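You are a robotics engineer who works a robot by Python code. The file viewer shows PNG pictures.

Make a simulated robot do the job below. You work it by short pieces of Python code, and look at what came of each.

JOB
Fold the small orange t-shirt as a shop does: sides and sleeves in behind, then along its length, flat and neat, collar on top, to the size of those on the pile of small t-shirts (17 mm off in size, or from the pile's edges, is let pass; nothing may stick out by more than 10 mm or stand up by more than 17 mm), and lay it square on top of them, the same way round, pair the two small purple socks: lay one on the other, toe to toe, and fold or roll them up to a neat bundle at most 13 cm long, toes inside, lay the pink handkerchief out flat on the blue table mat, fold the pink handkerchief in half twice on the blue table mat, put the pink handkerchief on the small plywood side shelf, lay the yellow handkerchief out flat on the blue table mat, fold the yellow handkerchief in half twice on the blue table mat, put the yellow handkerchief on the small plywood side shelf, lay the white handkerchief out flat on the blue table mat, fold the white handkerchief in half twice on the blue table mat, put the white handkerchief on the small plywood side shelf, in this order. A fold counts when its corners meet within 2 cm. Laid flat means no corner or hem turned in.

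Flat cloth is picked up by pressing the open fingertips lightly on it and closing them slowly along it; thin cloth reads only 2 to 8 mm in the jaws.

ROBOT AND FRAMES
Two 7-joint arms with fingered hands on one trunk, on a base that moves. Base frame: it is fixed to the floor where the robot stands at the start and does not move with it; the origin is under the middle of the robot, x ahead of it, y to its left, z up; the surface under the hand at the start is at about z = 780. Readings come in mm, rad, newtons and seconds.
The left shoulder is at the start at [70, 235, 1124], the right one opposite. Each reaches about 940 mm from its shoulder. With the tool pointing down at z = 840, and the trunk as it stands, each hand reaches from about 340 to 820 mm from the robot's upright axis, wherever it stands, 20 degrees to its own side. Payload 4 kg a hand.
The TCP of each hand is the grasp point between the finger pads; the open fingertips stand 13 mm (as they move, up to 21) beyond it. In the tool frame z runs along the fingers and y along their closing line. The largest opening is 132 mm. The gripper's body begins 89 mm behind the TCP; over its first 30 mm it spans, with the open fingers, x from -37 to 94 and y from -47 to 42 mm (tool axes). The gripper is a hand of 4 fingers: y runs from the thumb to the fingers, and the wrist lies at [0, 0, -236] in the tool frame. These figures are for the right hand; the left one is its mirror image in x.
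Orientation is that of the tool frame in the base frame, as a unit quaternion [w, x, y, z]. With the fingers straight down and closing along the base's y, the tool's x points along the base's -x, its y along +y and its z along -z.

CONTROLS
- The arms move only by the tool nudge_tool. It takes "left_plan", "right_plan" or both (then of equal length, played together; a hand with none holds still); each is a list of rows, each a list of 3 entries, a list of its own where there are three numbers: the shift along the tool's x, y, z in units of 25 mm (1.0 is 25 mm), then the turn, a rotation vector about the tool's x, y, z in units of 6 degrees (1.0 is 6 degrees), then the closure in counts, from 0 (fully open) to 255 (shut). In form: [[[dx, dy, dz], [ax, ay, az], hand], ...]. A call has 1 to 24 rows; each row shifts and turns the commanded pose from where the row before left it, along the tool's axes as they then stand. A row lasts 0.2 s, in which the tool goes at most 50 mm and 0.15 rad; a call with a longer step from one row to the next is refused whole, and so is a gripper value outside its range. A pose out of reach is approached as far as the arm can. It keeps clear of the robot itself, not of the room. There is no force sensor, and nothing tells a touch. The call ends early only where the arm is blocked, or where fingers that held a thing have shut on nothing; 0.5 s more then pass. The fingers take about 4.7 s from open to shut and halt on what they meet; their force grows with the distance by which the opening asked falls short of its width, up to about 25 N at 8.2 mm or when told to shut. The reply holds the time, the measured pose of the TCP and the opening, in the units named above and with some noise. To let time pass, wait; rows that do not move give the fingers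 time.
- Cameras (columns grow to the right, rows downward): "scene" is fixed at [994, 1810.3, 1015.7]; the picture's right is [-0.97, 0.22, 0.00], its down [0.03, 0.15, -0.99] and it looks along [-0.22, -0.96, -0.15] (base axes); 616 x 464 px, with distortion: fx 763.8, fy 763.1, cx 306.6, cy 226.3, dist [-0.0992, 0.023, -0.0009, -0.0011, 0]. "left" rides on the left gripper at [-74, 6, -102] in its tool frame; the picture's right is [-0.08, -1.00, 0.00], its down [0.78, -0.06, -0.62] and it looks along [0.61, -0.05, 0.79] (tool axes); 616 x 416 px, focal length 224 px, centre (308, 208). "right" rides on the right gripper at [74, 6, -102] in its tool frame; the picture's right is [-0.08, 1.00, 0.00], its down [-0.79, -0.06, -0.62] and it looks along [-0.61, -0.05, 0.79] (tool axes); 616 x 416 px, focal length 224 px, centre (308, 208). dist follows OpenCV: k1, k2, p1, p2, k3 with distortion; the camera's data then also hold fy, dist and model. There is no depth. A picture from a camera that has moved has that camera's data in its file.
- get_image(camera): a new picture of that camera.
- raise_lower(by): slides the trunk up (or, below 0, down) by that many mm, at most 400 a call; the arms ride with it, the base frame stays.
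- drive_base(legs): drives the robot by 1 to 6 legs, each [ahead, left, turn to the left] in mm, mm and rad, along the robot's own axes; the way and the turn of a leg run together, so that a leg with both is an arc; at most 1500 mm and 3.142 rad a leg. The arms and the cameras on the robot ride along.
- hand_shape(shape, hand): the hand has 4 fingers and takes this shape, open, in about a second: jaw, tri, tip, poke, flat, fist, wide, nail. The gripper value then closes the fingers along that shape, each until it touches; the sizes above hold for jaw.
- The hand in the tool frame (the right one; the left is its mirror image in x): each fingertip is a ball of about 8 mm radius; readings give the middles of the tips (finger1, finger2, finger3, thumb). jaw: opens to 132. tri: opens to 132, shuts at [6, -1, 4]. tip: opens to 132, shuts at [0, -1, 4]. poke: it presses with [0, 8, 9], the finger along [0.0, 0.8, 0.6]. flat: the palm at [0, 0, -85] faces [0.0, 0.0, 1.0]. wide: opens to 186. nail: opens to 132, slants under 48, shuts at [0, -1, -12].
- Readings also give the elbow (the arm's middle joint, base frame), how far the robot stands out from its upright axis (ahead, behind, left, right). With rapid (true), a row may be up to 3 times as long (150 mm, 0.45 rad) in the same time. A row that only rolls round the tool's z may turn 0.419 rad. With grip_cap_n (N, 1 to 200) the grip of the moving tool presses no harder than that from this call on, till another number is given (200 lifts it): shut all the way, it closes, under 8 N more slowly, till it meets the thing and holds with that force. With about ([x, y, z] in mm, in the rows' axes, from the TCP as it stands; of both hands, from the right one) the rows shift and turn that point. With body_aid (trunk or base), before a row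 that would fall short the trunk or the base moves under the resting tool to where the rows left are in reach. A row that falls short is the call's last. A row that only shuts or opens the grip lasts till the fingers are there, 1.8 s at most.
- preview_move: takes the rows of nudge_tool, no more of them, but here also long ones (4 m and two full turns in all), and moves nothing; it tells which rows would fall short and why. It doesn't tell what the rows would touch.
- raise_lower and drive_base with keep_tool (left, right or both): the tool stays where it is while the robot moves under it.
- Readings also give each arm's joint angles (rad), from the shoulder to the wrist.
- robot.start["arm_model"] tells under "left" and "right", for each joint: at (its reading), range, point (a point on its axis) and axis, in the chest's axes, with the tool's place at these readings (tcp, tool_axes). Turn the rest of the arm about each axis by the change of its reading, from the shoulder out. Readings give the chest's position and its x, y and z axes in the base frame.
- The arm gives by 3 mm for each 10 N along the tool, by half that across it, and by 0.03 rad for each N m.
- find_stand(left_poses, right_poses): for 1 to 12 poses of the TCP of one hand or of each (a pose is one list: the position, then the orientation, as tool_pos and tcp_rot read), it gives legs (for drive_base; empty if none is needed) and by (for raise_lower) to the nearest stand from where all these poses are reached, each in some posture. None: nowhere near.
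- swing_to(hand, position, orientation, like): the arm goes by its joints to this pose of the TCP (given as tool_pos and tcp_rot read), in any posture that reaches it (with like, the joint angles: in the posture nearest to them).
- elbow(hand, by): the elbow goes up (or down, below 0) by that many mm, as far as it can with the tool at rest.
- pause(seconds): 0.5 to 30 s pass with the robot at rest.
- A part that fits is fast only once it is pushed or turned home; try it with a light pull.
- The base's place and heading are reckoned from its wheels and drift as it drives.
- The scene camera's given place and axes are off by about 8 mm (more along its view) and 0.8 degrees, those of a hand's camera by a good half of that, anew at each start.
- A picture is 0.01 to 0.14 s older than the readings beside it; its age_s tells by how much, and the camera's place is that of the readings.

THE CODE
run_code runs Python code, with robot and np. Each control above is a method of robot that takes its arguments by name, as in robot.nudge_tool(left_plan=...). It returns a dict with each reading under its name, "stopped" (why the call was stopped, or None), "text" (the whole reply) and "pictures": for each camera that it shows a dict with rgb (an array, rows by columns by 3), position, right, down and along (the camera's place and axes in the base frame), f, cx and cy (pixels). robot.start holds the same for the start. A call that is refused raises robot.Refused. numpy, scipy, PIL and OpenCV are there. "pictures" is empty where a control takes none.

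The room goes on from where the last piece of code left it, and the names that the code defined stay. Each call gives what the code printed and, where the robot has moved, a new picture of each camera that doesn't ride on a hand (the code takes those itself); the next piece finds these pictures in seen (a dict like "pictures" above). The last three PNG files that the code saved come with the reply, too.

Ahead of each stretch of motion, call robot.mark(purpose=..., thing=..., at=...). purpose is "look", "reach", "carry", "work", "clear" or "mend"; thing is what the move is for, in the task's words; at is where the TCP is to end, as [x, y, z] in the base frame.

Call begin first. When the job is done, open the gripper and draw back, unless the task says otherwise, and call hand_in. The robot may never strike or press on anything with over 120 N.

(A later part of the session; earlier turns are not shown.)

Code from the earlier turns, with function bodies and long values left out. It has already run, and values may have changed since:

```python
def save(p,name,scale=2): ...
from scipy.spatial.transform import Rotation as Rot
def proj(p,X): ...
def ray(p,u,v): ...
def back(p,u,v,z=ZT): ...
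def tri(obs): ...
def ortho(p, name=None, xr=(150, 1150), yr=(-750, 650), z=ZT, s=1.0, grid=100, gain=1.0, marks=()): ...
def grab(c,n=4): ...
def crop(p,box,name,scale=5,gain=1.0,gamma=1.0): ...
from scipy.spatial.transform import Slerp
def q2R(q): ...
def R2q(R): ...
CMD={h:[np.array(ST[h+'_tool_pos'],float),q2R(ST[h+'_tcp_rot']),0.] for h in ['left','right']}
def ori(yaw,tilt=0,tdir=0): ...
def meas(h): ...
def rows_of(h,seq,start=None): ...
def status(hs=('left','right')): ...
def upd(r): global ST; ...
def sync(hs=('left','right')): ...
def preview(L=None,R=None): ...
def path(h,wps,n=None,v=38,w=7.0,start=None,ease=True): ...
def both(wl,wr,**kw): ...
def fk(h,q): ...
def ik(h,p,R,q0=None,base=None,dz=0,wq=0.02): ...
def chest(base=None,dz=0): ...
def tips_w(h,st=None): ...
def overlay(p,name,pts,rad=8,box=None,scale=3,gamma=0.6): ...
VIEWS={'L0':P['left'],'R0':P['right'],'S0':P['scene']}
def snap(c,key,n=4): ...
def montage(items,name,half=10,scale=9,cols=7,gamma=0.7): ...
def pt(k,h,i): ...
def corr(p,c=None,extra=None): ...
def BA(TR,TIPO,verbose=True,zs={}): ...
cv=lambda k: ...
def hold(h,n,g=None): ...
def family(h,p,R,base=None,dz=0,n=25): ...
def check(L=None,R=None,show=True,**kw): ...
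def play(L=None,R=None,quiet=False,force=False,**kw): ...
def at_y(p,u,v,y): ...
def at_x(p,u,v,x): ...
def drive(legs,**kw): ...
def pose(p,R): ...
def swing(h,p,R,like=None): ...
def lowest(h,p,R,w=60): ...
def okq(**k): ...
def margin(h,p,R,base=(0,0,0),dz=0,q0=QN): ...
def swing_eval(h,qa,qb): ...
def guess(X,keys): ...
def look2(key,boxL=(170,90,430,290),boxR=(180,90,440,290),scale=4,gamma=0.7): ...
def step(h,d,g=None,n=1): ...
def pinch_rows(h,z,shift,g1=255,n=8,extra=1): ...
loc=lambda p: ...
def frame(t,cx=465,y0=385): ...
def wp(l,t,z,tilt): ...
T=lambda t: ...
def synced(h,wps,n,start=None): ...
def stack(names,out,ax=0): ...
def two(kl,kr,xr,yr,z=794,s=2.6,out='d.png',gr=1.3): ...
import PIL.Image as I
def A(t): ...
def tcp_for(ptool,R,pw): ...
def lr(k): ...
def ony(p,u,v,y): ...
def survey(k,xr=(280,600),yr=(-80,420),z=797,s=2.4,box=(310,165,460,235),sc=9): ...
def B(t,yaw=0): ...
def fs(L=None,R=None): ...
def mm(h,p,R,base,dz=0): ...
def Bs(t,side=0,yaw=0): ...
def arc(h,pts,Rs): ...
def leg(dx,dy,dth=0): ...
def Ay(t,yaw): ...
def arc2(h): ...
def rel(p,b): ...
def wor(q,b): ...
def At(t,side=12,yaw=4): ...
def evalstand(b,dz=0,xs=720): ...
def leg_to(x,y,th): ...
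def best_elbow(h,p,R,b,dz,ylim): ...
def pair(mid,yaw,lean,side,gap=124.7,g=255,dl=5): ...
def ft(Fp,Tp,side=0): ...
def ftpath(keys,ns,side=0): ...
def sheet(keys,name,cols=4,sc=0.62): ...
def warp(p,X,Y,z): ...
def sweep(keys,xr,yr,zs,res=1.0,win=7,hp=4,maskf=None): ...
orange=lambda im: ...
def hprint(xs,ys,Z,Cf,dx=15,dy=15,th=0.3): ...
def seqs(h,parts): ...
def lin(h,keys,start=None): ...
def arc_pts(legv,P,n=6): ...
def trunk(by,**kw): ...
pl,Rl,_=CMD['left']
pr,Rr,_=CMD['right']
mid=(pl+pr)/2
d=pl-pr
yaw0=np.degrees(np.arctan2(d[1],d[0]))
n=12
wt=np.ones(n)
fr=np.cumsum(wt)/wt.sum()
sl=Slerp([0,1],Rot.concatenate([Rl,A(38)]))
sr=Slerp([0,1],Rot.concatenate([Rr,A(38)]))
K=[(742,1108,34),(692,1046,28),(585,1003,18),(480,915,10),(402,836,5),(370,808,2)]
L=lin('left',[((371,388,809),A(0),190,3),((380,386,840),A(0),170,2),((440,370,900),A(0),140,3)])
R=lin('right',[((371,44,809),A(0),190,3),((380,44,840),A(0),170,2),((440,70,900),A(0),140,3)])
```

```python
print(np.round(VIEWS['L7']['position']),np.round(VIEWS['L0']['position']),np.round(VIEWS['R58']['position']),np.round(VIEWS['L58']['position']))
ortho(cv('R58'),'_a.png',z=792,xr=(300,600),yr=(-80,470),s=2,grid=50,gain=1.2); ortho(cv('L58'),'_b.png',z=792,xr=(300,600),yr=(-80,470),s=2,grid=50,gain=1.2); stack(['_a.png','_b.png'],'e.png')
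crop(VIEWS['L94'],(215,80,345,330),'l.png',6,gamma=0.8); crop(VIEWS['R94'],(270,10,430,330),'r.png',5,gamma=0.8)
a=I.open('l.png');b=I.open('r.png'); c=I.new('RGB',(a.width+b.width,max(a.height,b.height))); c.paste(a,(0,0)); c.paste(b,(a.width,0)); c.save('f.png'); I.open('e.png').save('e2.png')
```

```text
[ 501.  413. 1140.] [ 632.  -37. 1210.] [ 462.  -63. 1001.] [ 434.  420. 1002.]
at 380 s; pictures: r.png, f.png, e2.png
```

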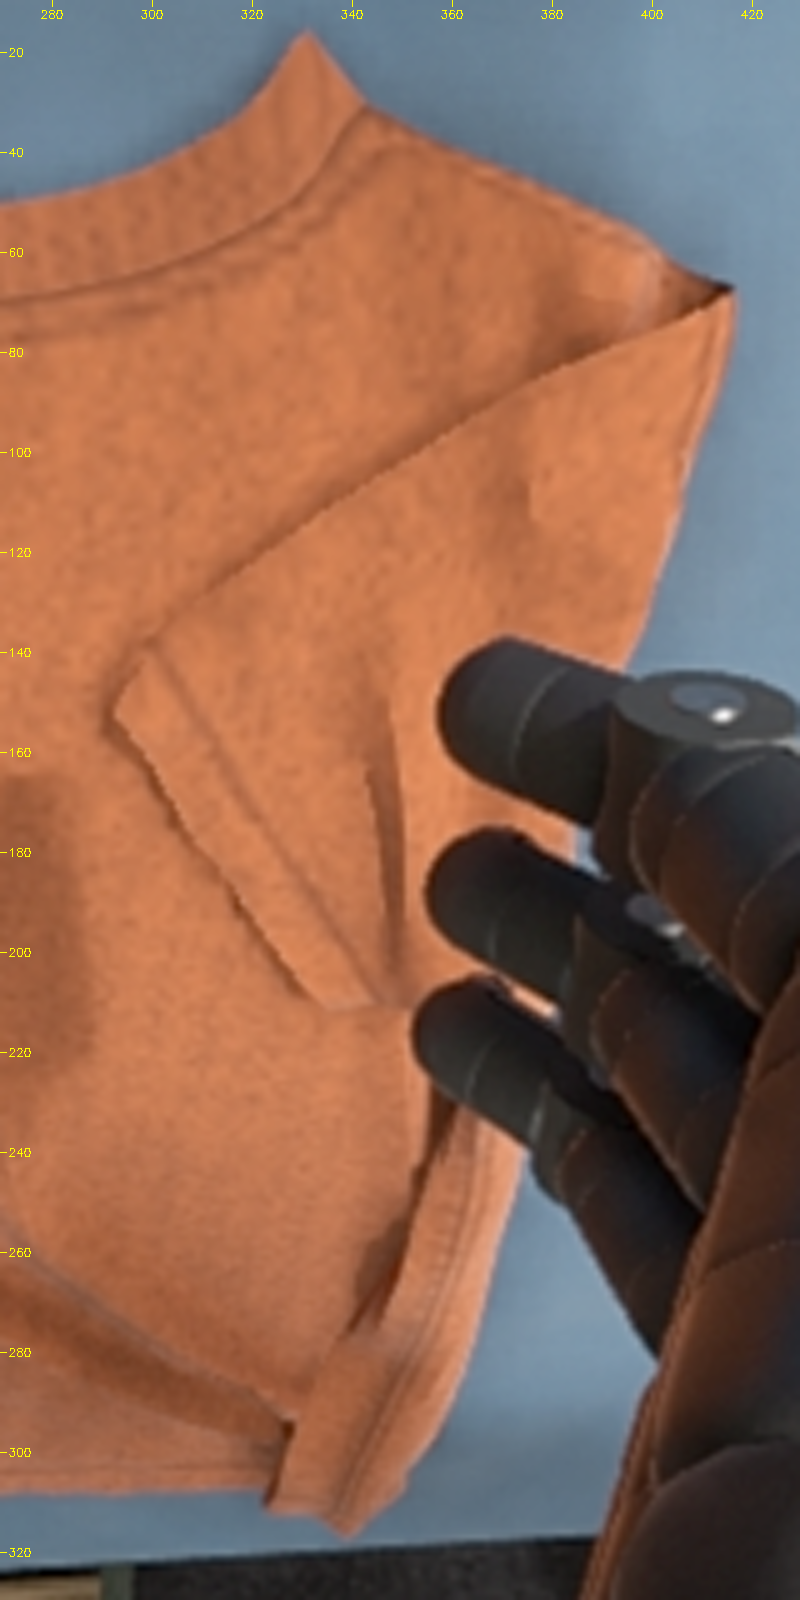

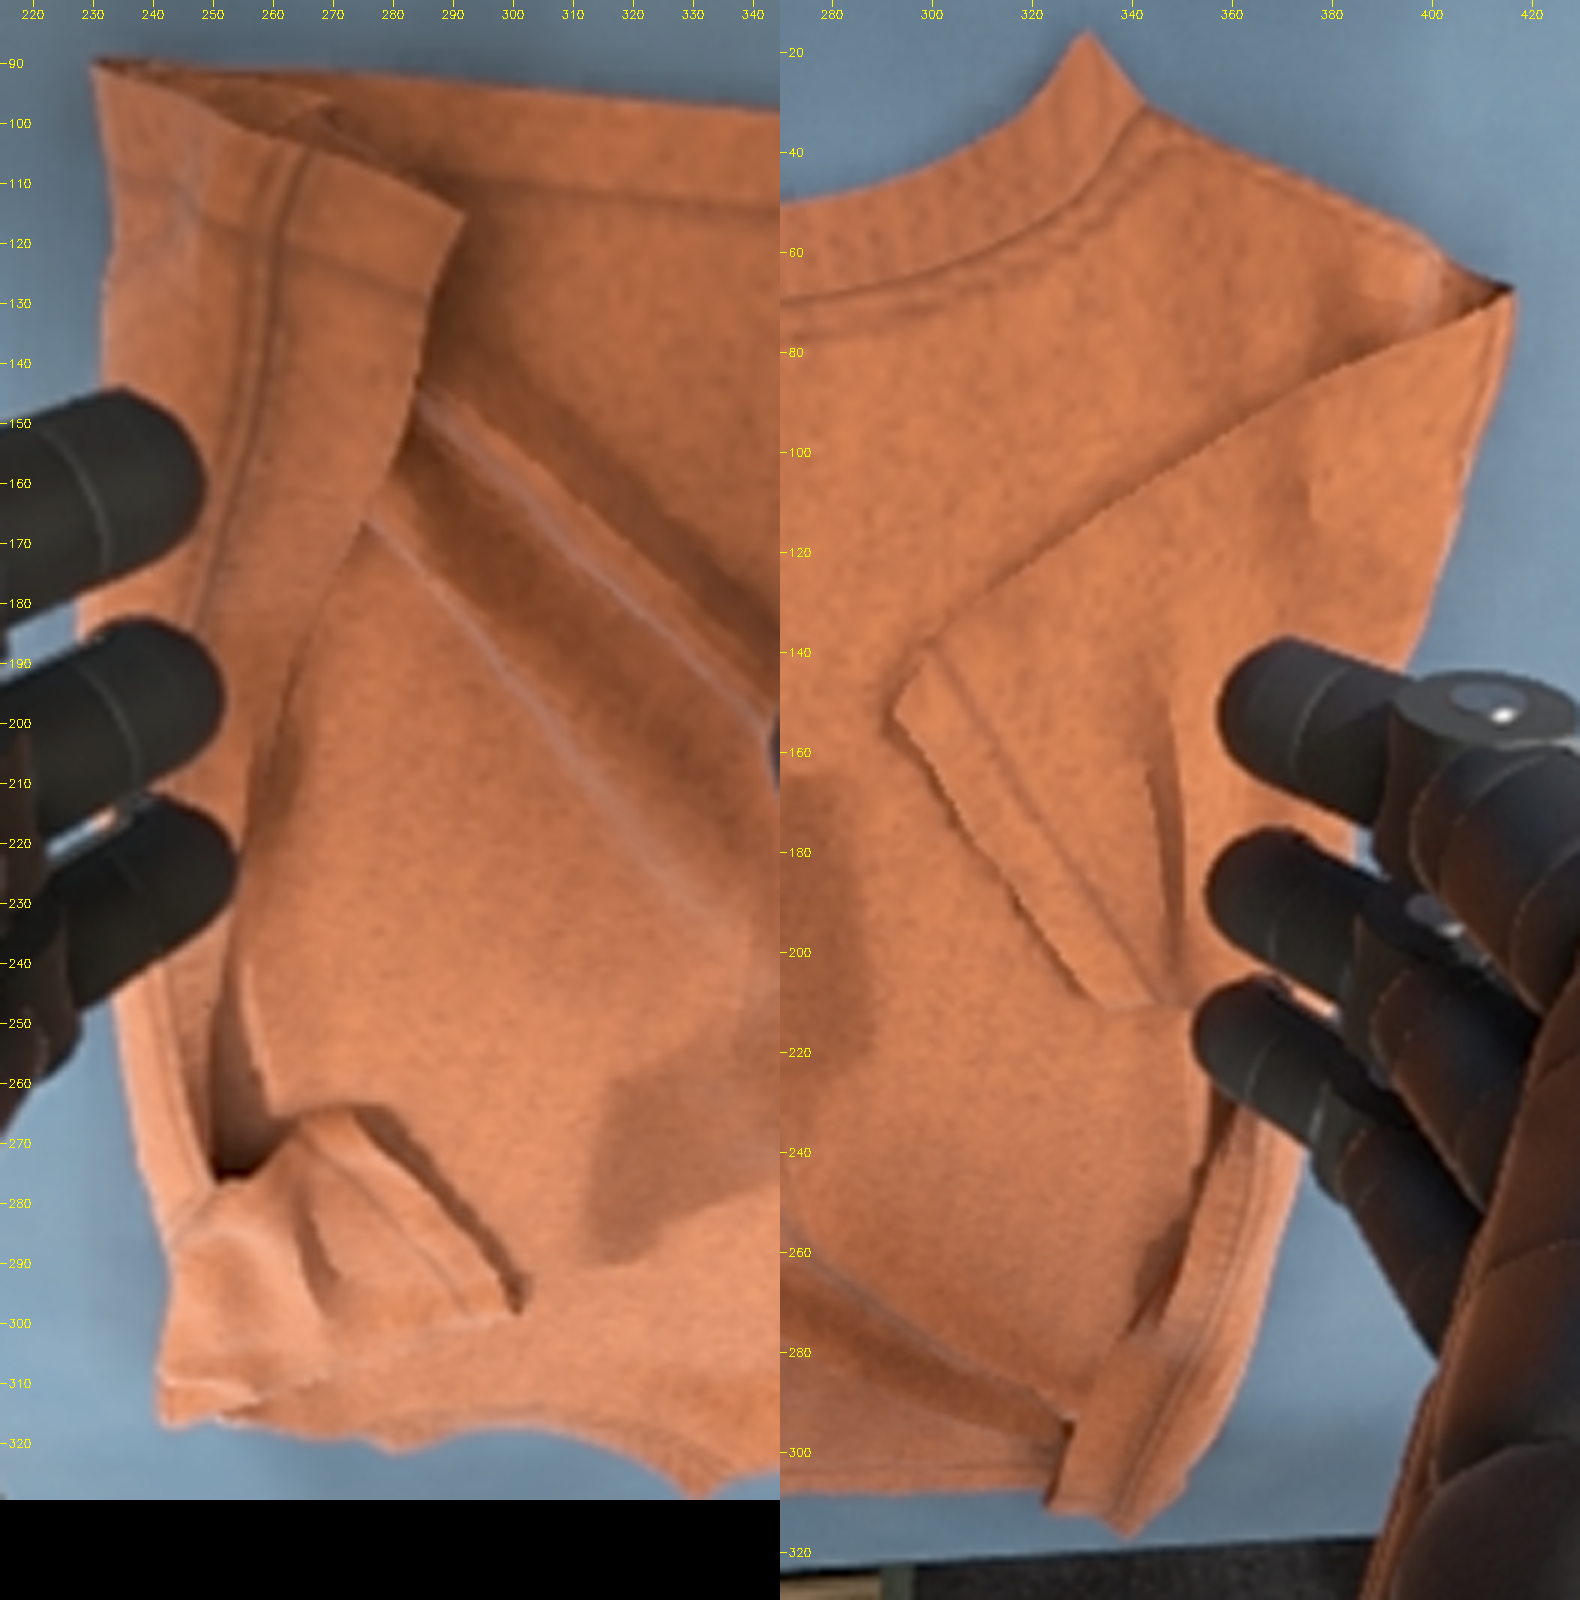

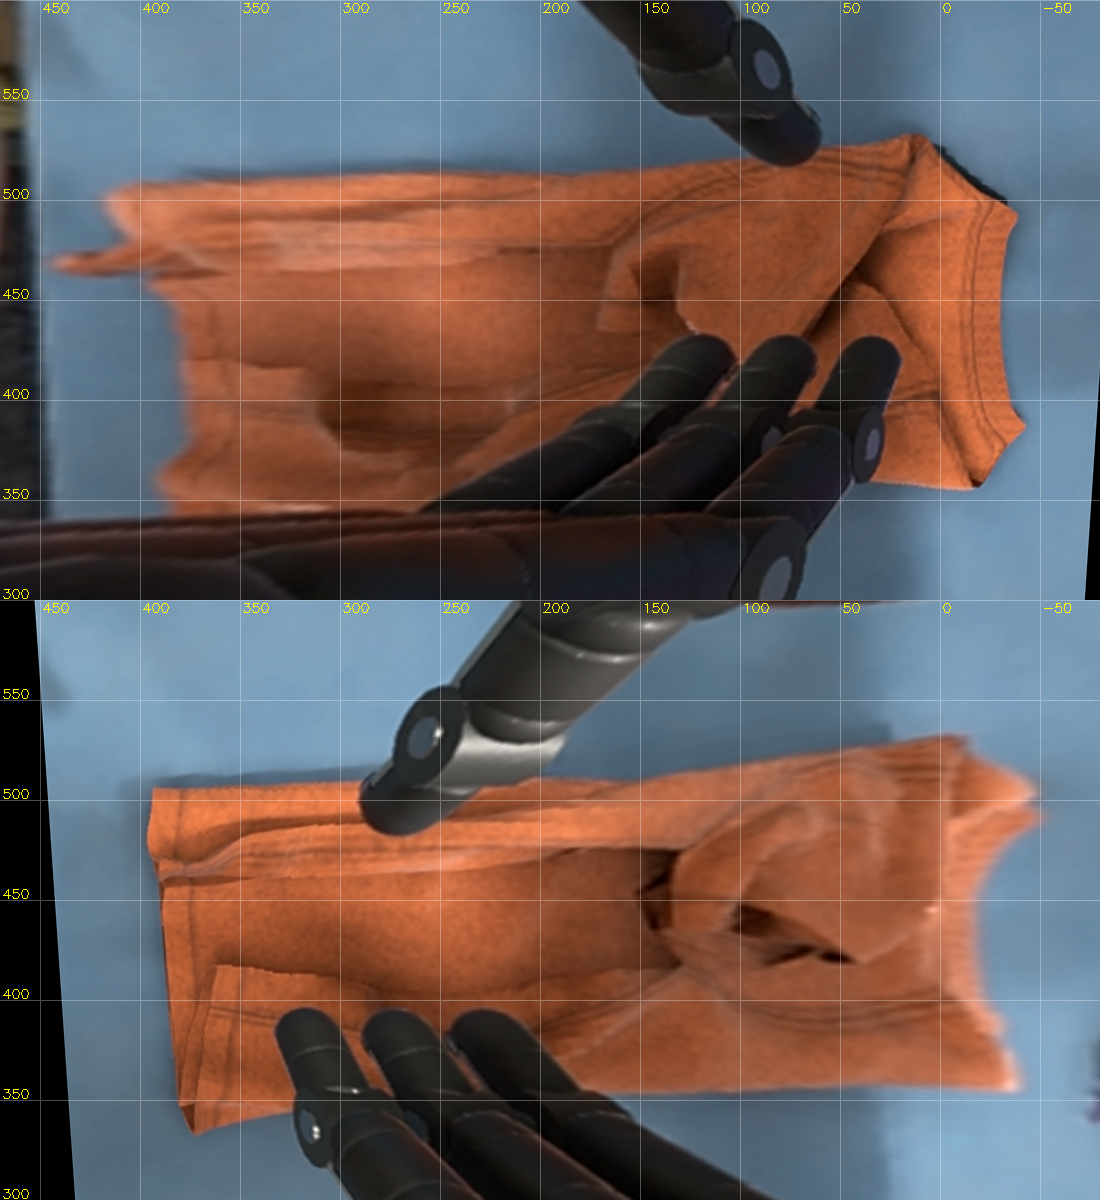

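```python
robot.mark(purpose='work',thing='small orange t-shirt',at=[455,130,806])
trunk(-150,keep_tool='both')
def fpose(Fp,yaw,lean,g=170):
    """pose with the middle fingertip centre at Fp, fingers lowest (thumb raised by lean)"""
    R=ori(yaw,lean,yaw+180); d=18+132*(1-g/255)
    return (np.array(Fp,float)-R.apply([0,d/2-0.7,5.0]),R,g)
def tpose(Tp,yaw,lean,g=170):
    """pose with the thumb tip centre at Tp, thumb lowest"""
    R=ori(yaw,lean,yaw); d=18+132*(1-g/255)
    return (np.array(Tp,float)-R.apply([0,-d/2-0.7,3.8]),R,g)
L,R=both([fpose((402,372,830),180,14),fpose((402,372,799),180,14)],[fpose((424,115,830),208,14),fpose((424,115,799),208,14)],n=8); play(L=L,R=R)
print(tips_w('left'),tips_w('right'))
snap('left','L95');snap('right','R95');lr('95')
```

```text
None [-2.0, 94.5, 1247.9] [-726.0, 214.0]
left pos [430.7 371.5 810.5] err [ 0.5 -0.5 -0.7] rot err deg [0.2 0.1 0. ] w 44.4 g 170 
   q [1.59, 0.916, -2.054, 2.122, -1.028, -0.454, -0.541] elbow [244.1, 609.1, 1236.9] 
   tips [[-22.7, 30.4, 4.6], [0.2, 30.1, 4.9], [21.9, 30.5, 4.5], [-0.3, -32.2, 3.2]]
right pos [448.6 128.3 810.9] err [-0.3  0.1 -0.3] rot err deg [-0.1  0.4  0.2] w 43.8 g 170 
   q [1.648, 0.202, -2.082, 1.911, -0.997, -0.326, -0.332] elbow [418.1, -150.9, 1258.1] 
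   tips [[23.6, 30.2, 5.0], [-0.2, 29.8, 4.7], [-23.1, 29.4, 5.2], [-0.5, -30.9, 2.8]]
t 385.3 base [-20.0, 90.8, 0.082] chest [-2.4, 94.8, 1248.2] stopped None
[[402.3 394.2 798.8]
 [402.7 371.3 798.5]
 [402.2 349.6 798.7]
 [462.7 371.8 815.1]] [[434.9  94.2 798.9]
 [423.9 115.3 799.3]
 [413.6 135.7 799. ]
 [475.4 143.2 815.4]]
at 385 s; pictures: scene, lr.png
```

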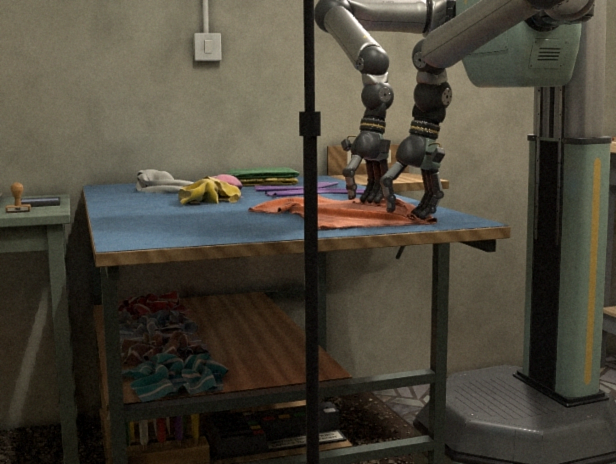

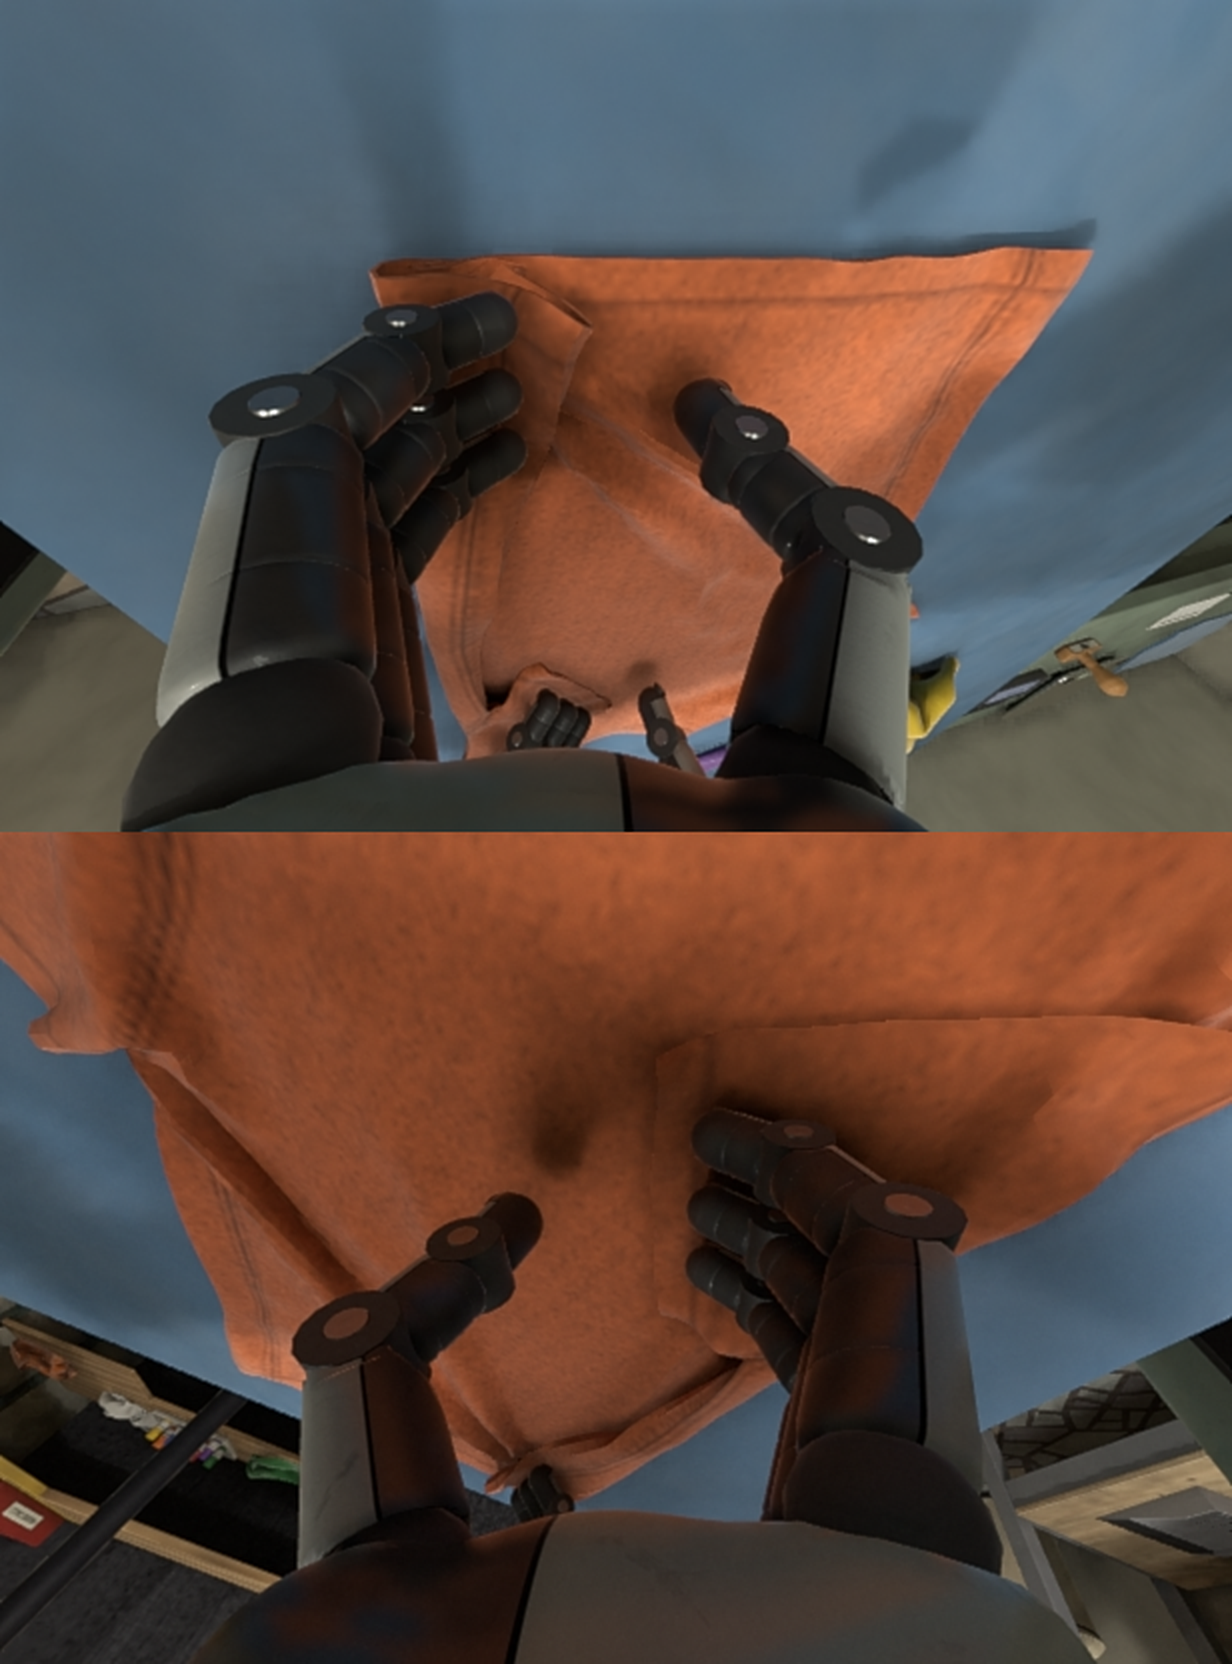

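```python
R=lin('right',[fpose((425,115,797.2),208,14)+(1,),fpose((470,113,797.2),206,14)+(4,)]); play(R=R)
print(tips_w('right'))
survey('96',xr=(300,700),yr=(-80,460),z=792,s=1.9,box=(300,160,470,240),sc=8); lr('96'); I.open('d.png').save('d.png')
```

```text
right pos [494.8 125.7 808.7] err [-0.5  0.3 -0.7] rot err deg [0.1 0.3 0.2] w 43.8 g 170.0 
   q [1.641, 0.218, -2.08, 1.78, -0.969, -0.264, -0.426] elbow [418.1, -157.0, 1255.9] 
   tips [[23.6, 30.2, 5.0], [-0.2, 29.8, 4.7], [-23.1, 29.4, 5.2], [-0.5, -30.9, 2.8]]
t 386.8 base [-20.0, 90.8, 0.08] chest [-2.2, 94.6, 1248.2] stopped None
[[480.   92.1 796.6]
 [469.7 113.6 797. ]
 [460.1 134.4 796.7]
 [522.1 139.7 813.4]]
at 387 s; pictures: scene, s.png, lr.png, d.png
```

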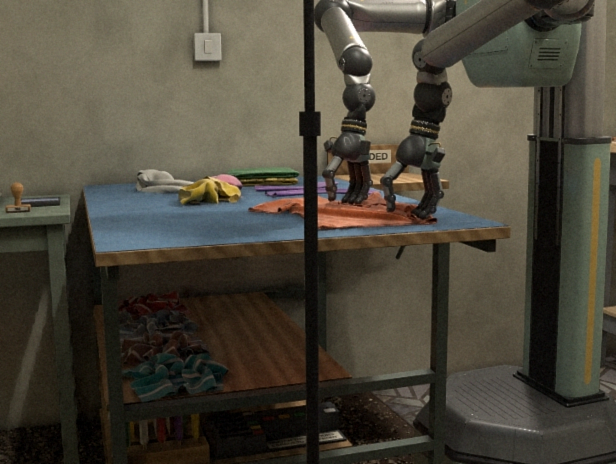

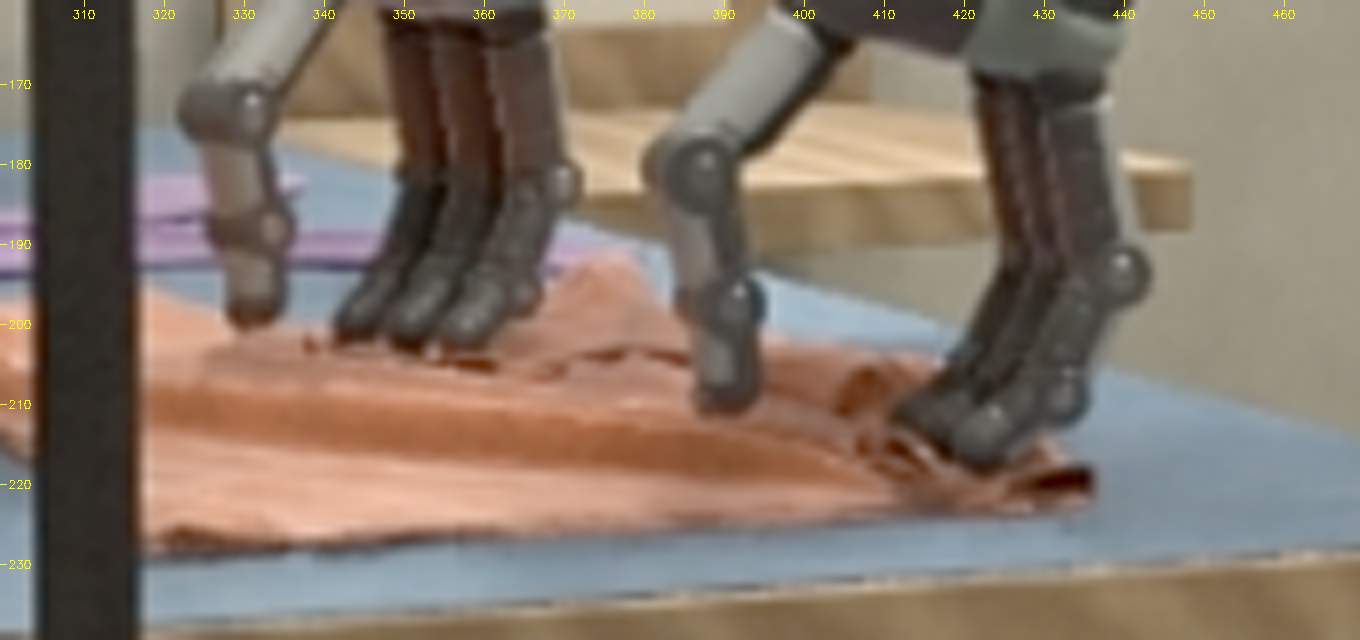

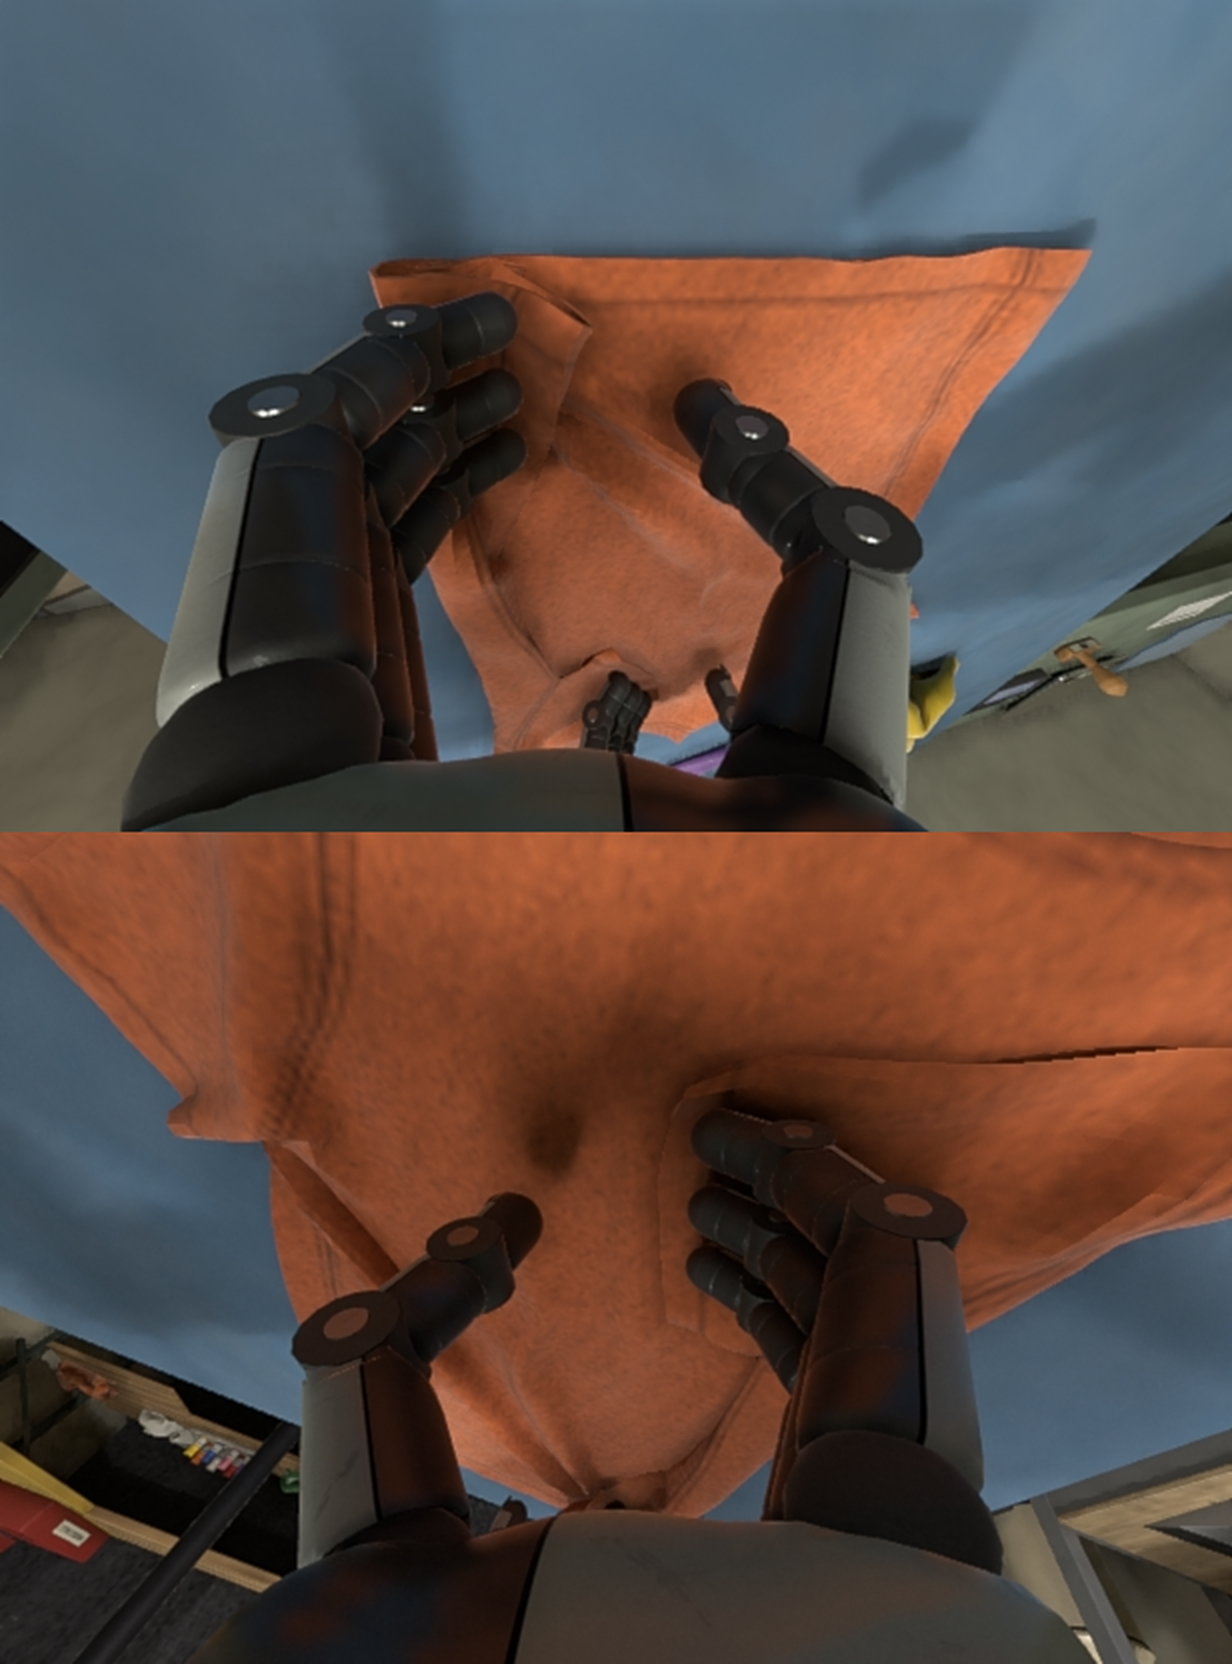

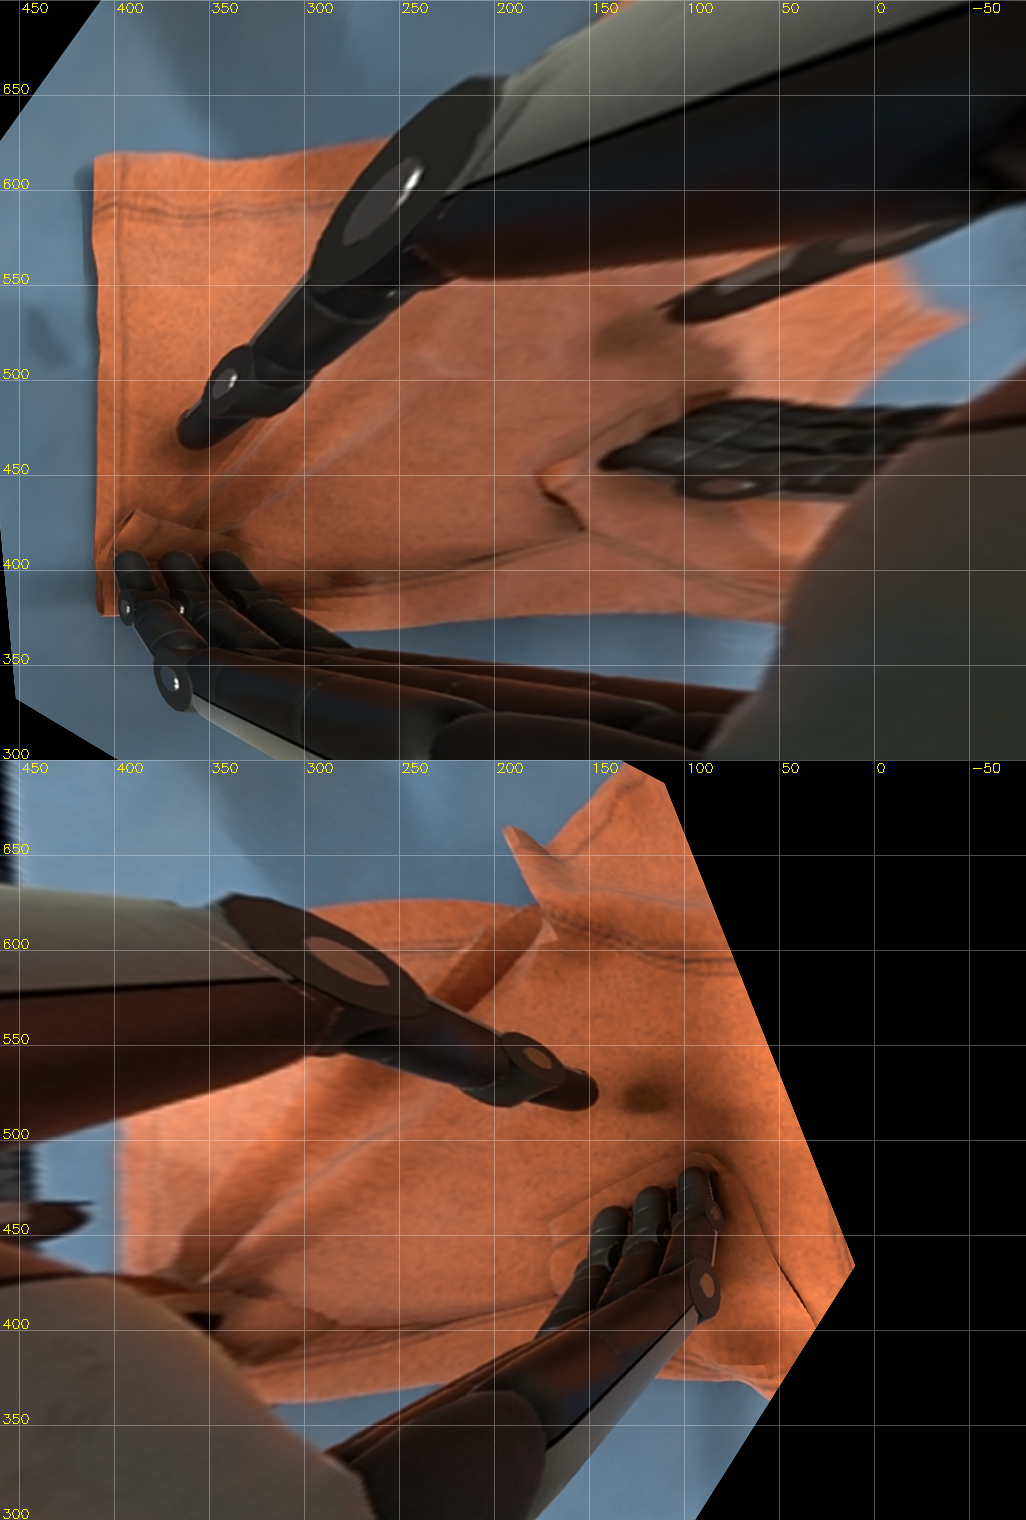

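```python
R=lin('right',[fpose((501,113,796.6),202,14)+(3,),fpose((501,113,825),202,14)+(2,)]); R+=path('right',[fpose((430,60,880),185,10)],start=R[-1],n=4); play(R=R)
survey('97',xr=(300,700),yr=(-80,460),z=792,s=1.9,box=(300,160,470,240),sc=8); lr('97'); I.open('d.png').save('d.png')
```

```text
right pos [459.3  62.1 889.2] err [ 0.4 -0.4 -1. ] rot err deg [0.  0.4 0.3] w 43.8 g 170 
   q [1.782, 0.367, -1.963, 2.039, -1.21, -0.143, 0.059] elbow [406.1, -207.0, 1305.0] 
   tips [[23.6, 30.2, 5.0], [-0.2, 29.8, 4.7], [-23.1, 29.4, 5.2], [-0.5, -30.9, 2.8]]
t 389.2 base [-20.0, 90.8, 0.082] chest [-2.4, 94.3, 1247.8] stopped None
at 389 s; pictures: scene, s.png, lr.png, d.png
```

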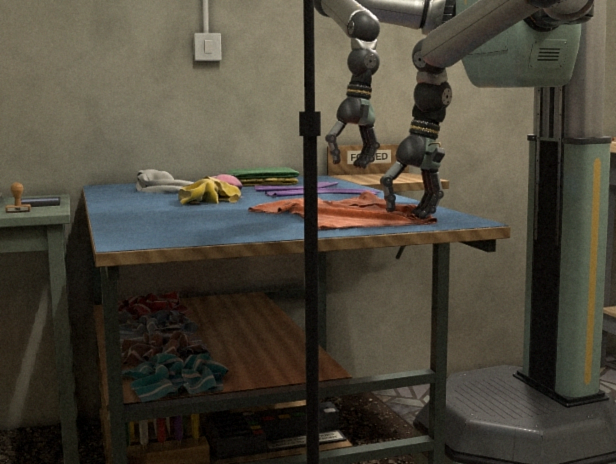

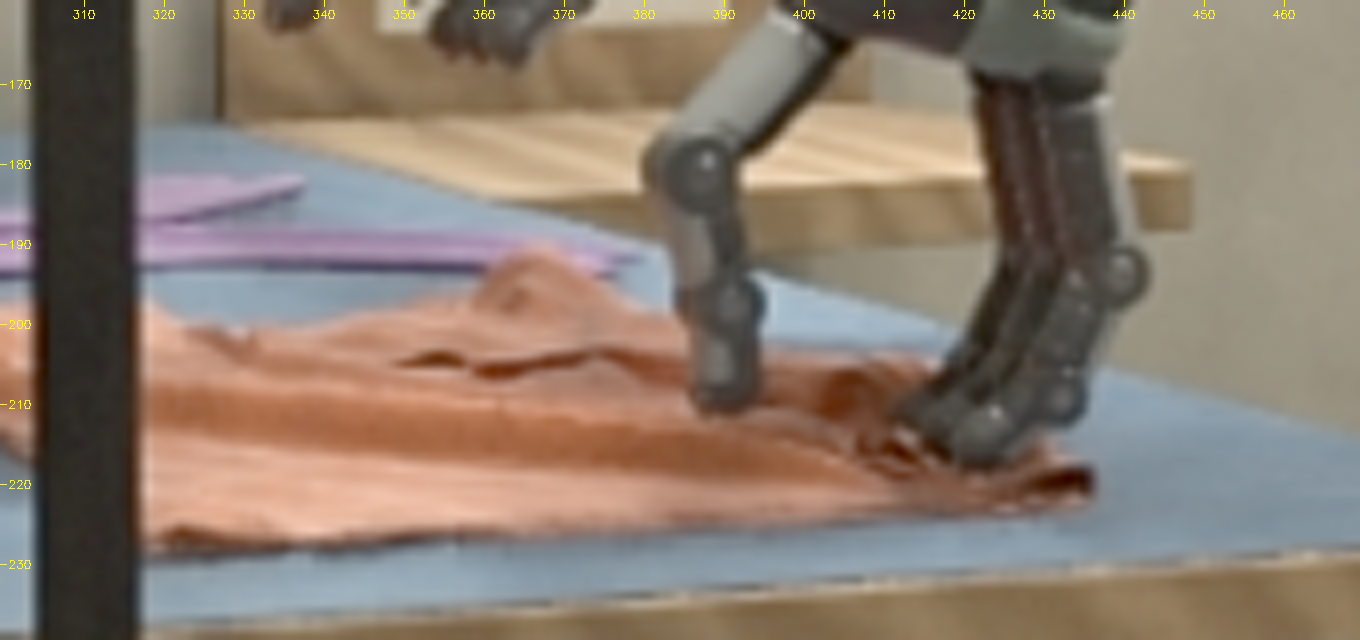

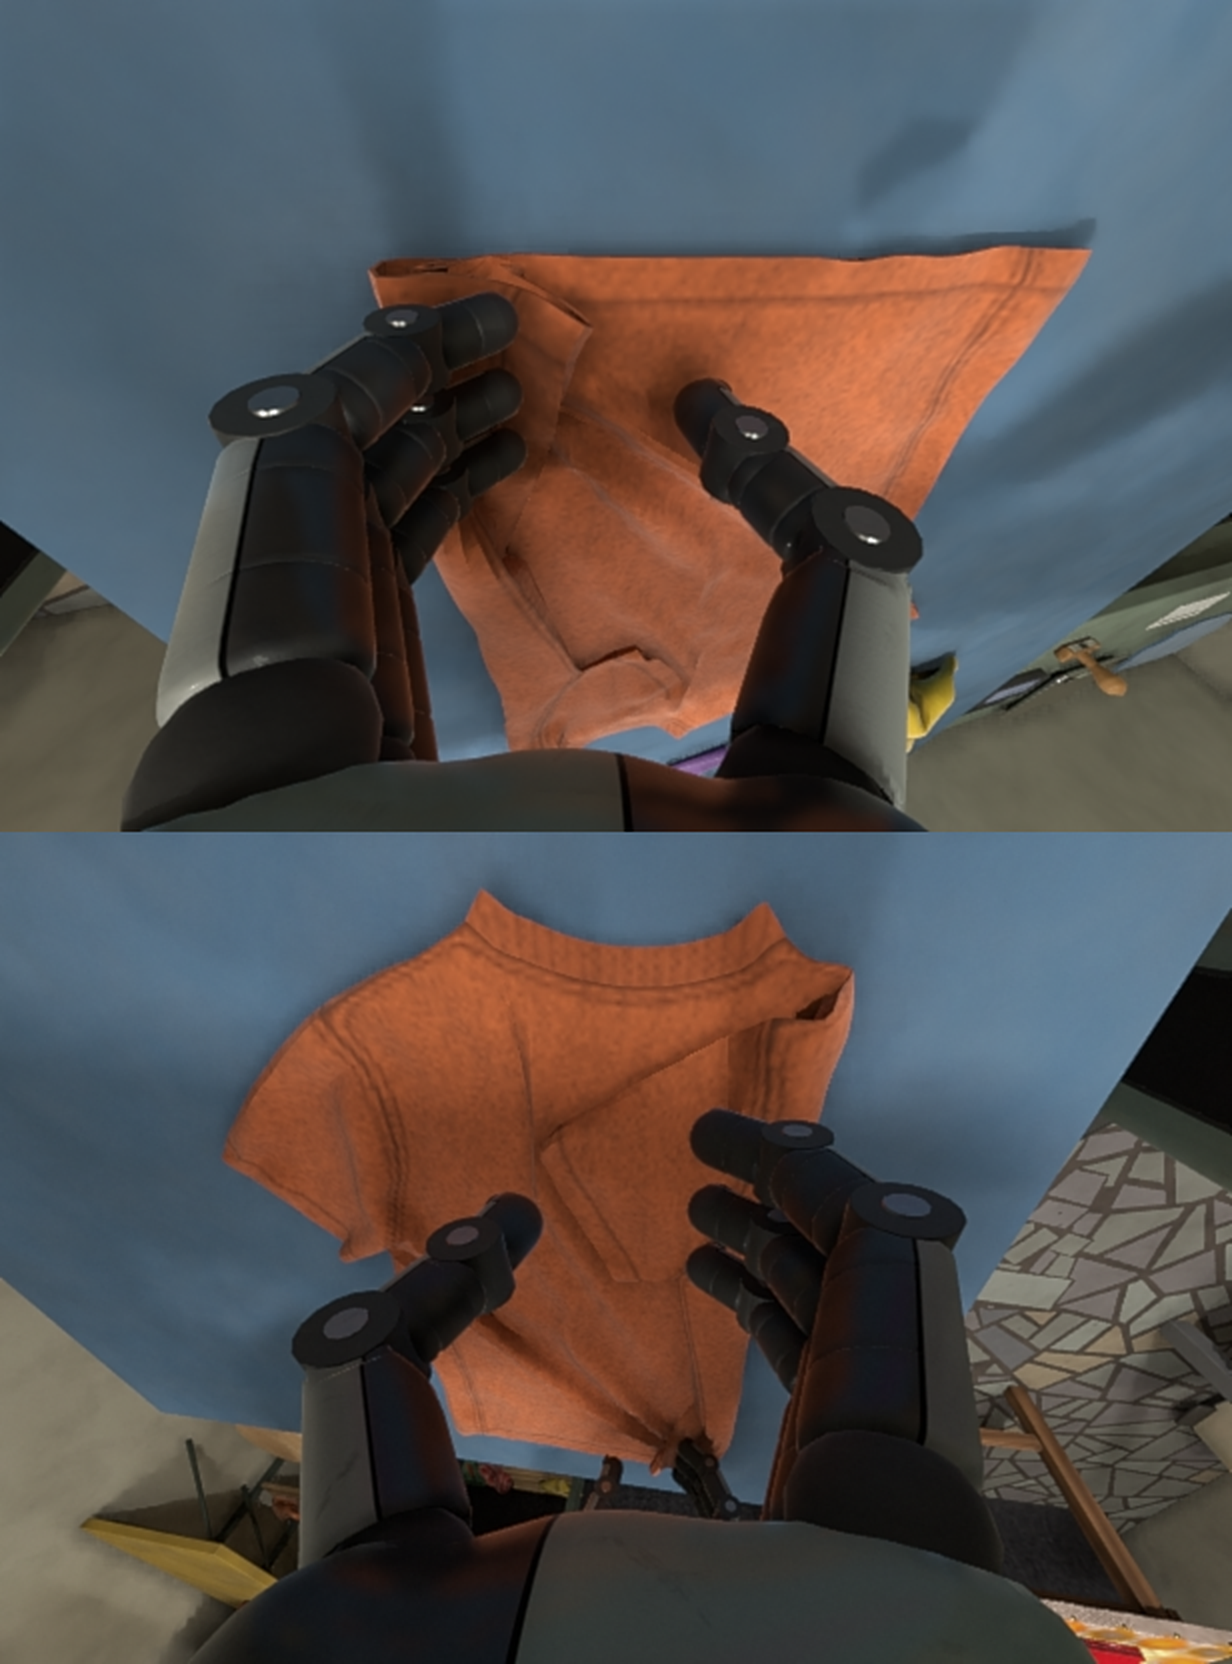

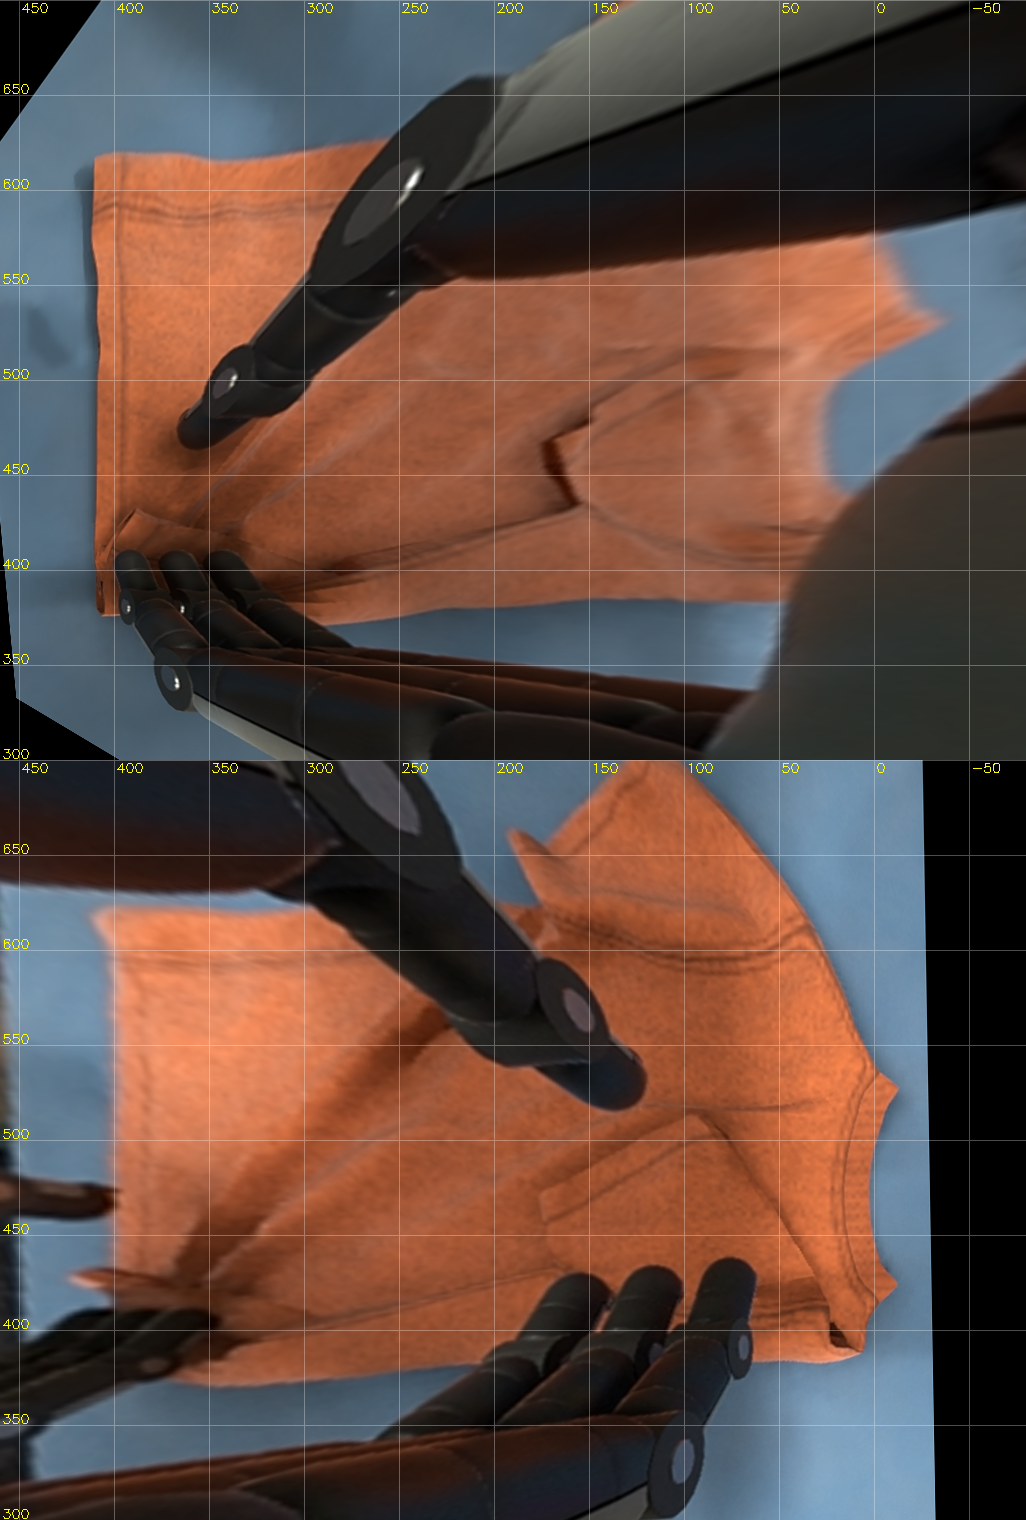

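```python
R=path('right',[fpose((392,46,828),184,14)],n=3); R+=lin('right',[fpose((402,46,810),184,14)+(2,),fpose((416,47,799),184,14)+(2,),fpose((432,48,797.5),184,14)+(2,),fpose((432,48,825),184,14)+(2,)],start=R[-1])
L=lin('left',[fpose((402,370,822),180,14)+(1,),fpose((387,280,822),180,14)+(3,),fpose((390,280,802),180,14)+(2,),fpose((396,280,797.5),180,14)+(1,),fpose((408,280,797.5),180,14)+(2,),fpose((408,280,825),180,14)+(2,)])
R+=path('right',[((560,95,900),ori(195),150)],start=R[-1],n=6); L+=path('left',[((520,370,890),ori(200),150)],start=L[-1],n=6)
play(L=L,R=R)
survey('98',xr=(330,760),yr=(-60,460),z=790,s=2.0,box=(230,170,470,240),sc=6); lr('98'); I.open('d.png').save('d.png')
```

```text
left pos [520.9 369.3 890. ] err [ 0.9 -0.7  0. ] rot err deg [ 0.2  0.  -0.2] w 53.9 g 150 
   q [1.784, 0.665, -2.007, 1.686, -1.248, 0.117, -0.3] elbow [302.0, 547.0, 1294.1] 
   tips [[-22.9, 34.8, 4.9], [-0.7, 35.3, 5.4], [23.4, 35.2, 5.3], [-0.3, -35.1, 3.7]]
right pos [560.4  95.3 898.4] err [ 0.4  0.3 -1.6] rot err deg [-0.   0.2  0.1] w 53.5 g 150 
   q [1.784, 0.187, -2.0, 1.45, -1.206, 0.243, -0.487] elbow [412.9, -144.9, 1305.7] 
   tips [[22.5, 34.9, 4.6], [-0.2, 34.9, 5.7], [-23.0, 34.9, 5.4], [-0.4, -35.8, 2.6]]
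t 393.7 base [-20.0, 90.8, 0.082] chest [-1.3, 94.6, 1246.8] stopped None
at 394 s; pictures: scene, s.png, lr.png, d.png
```

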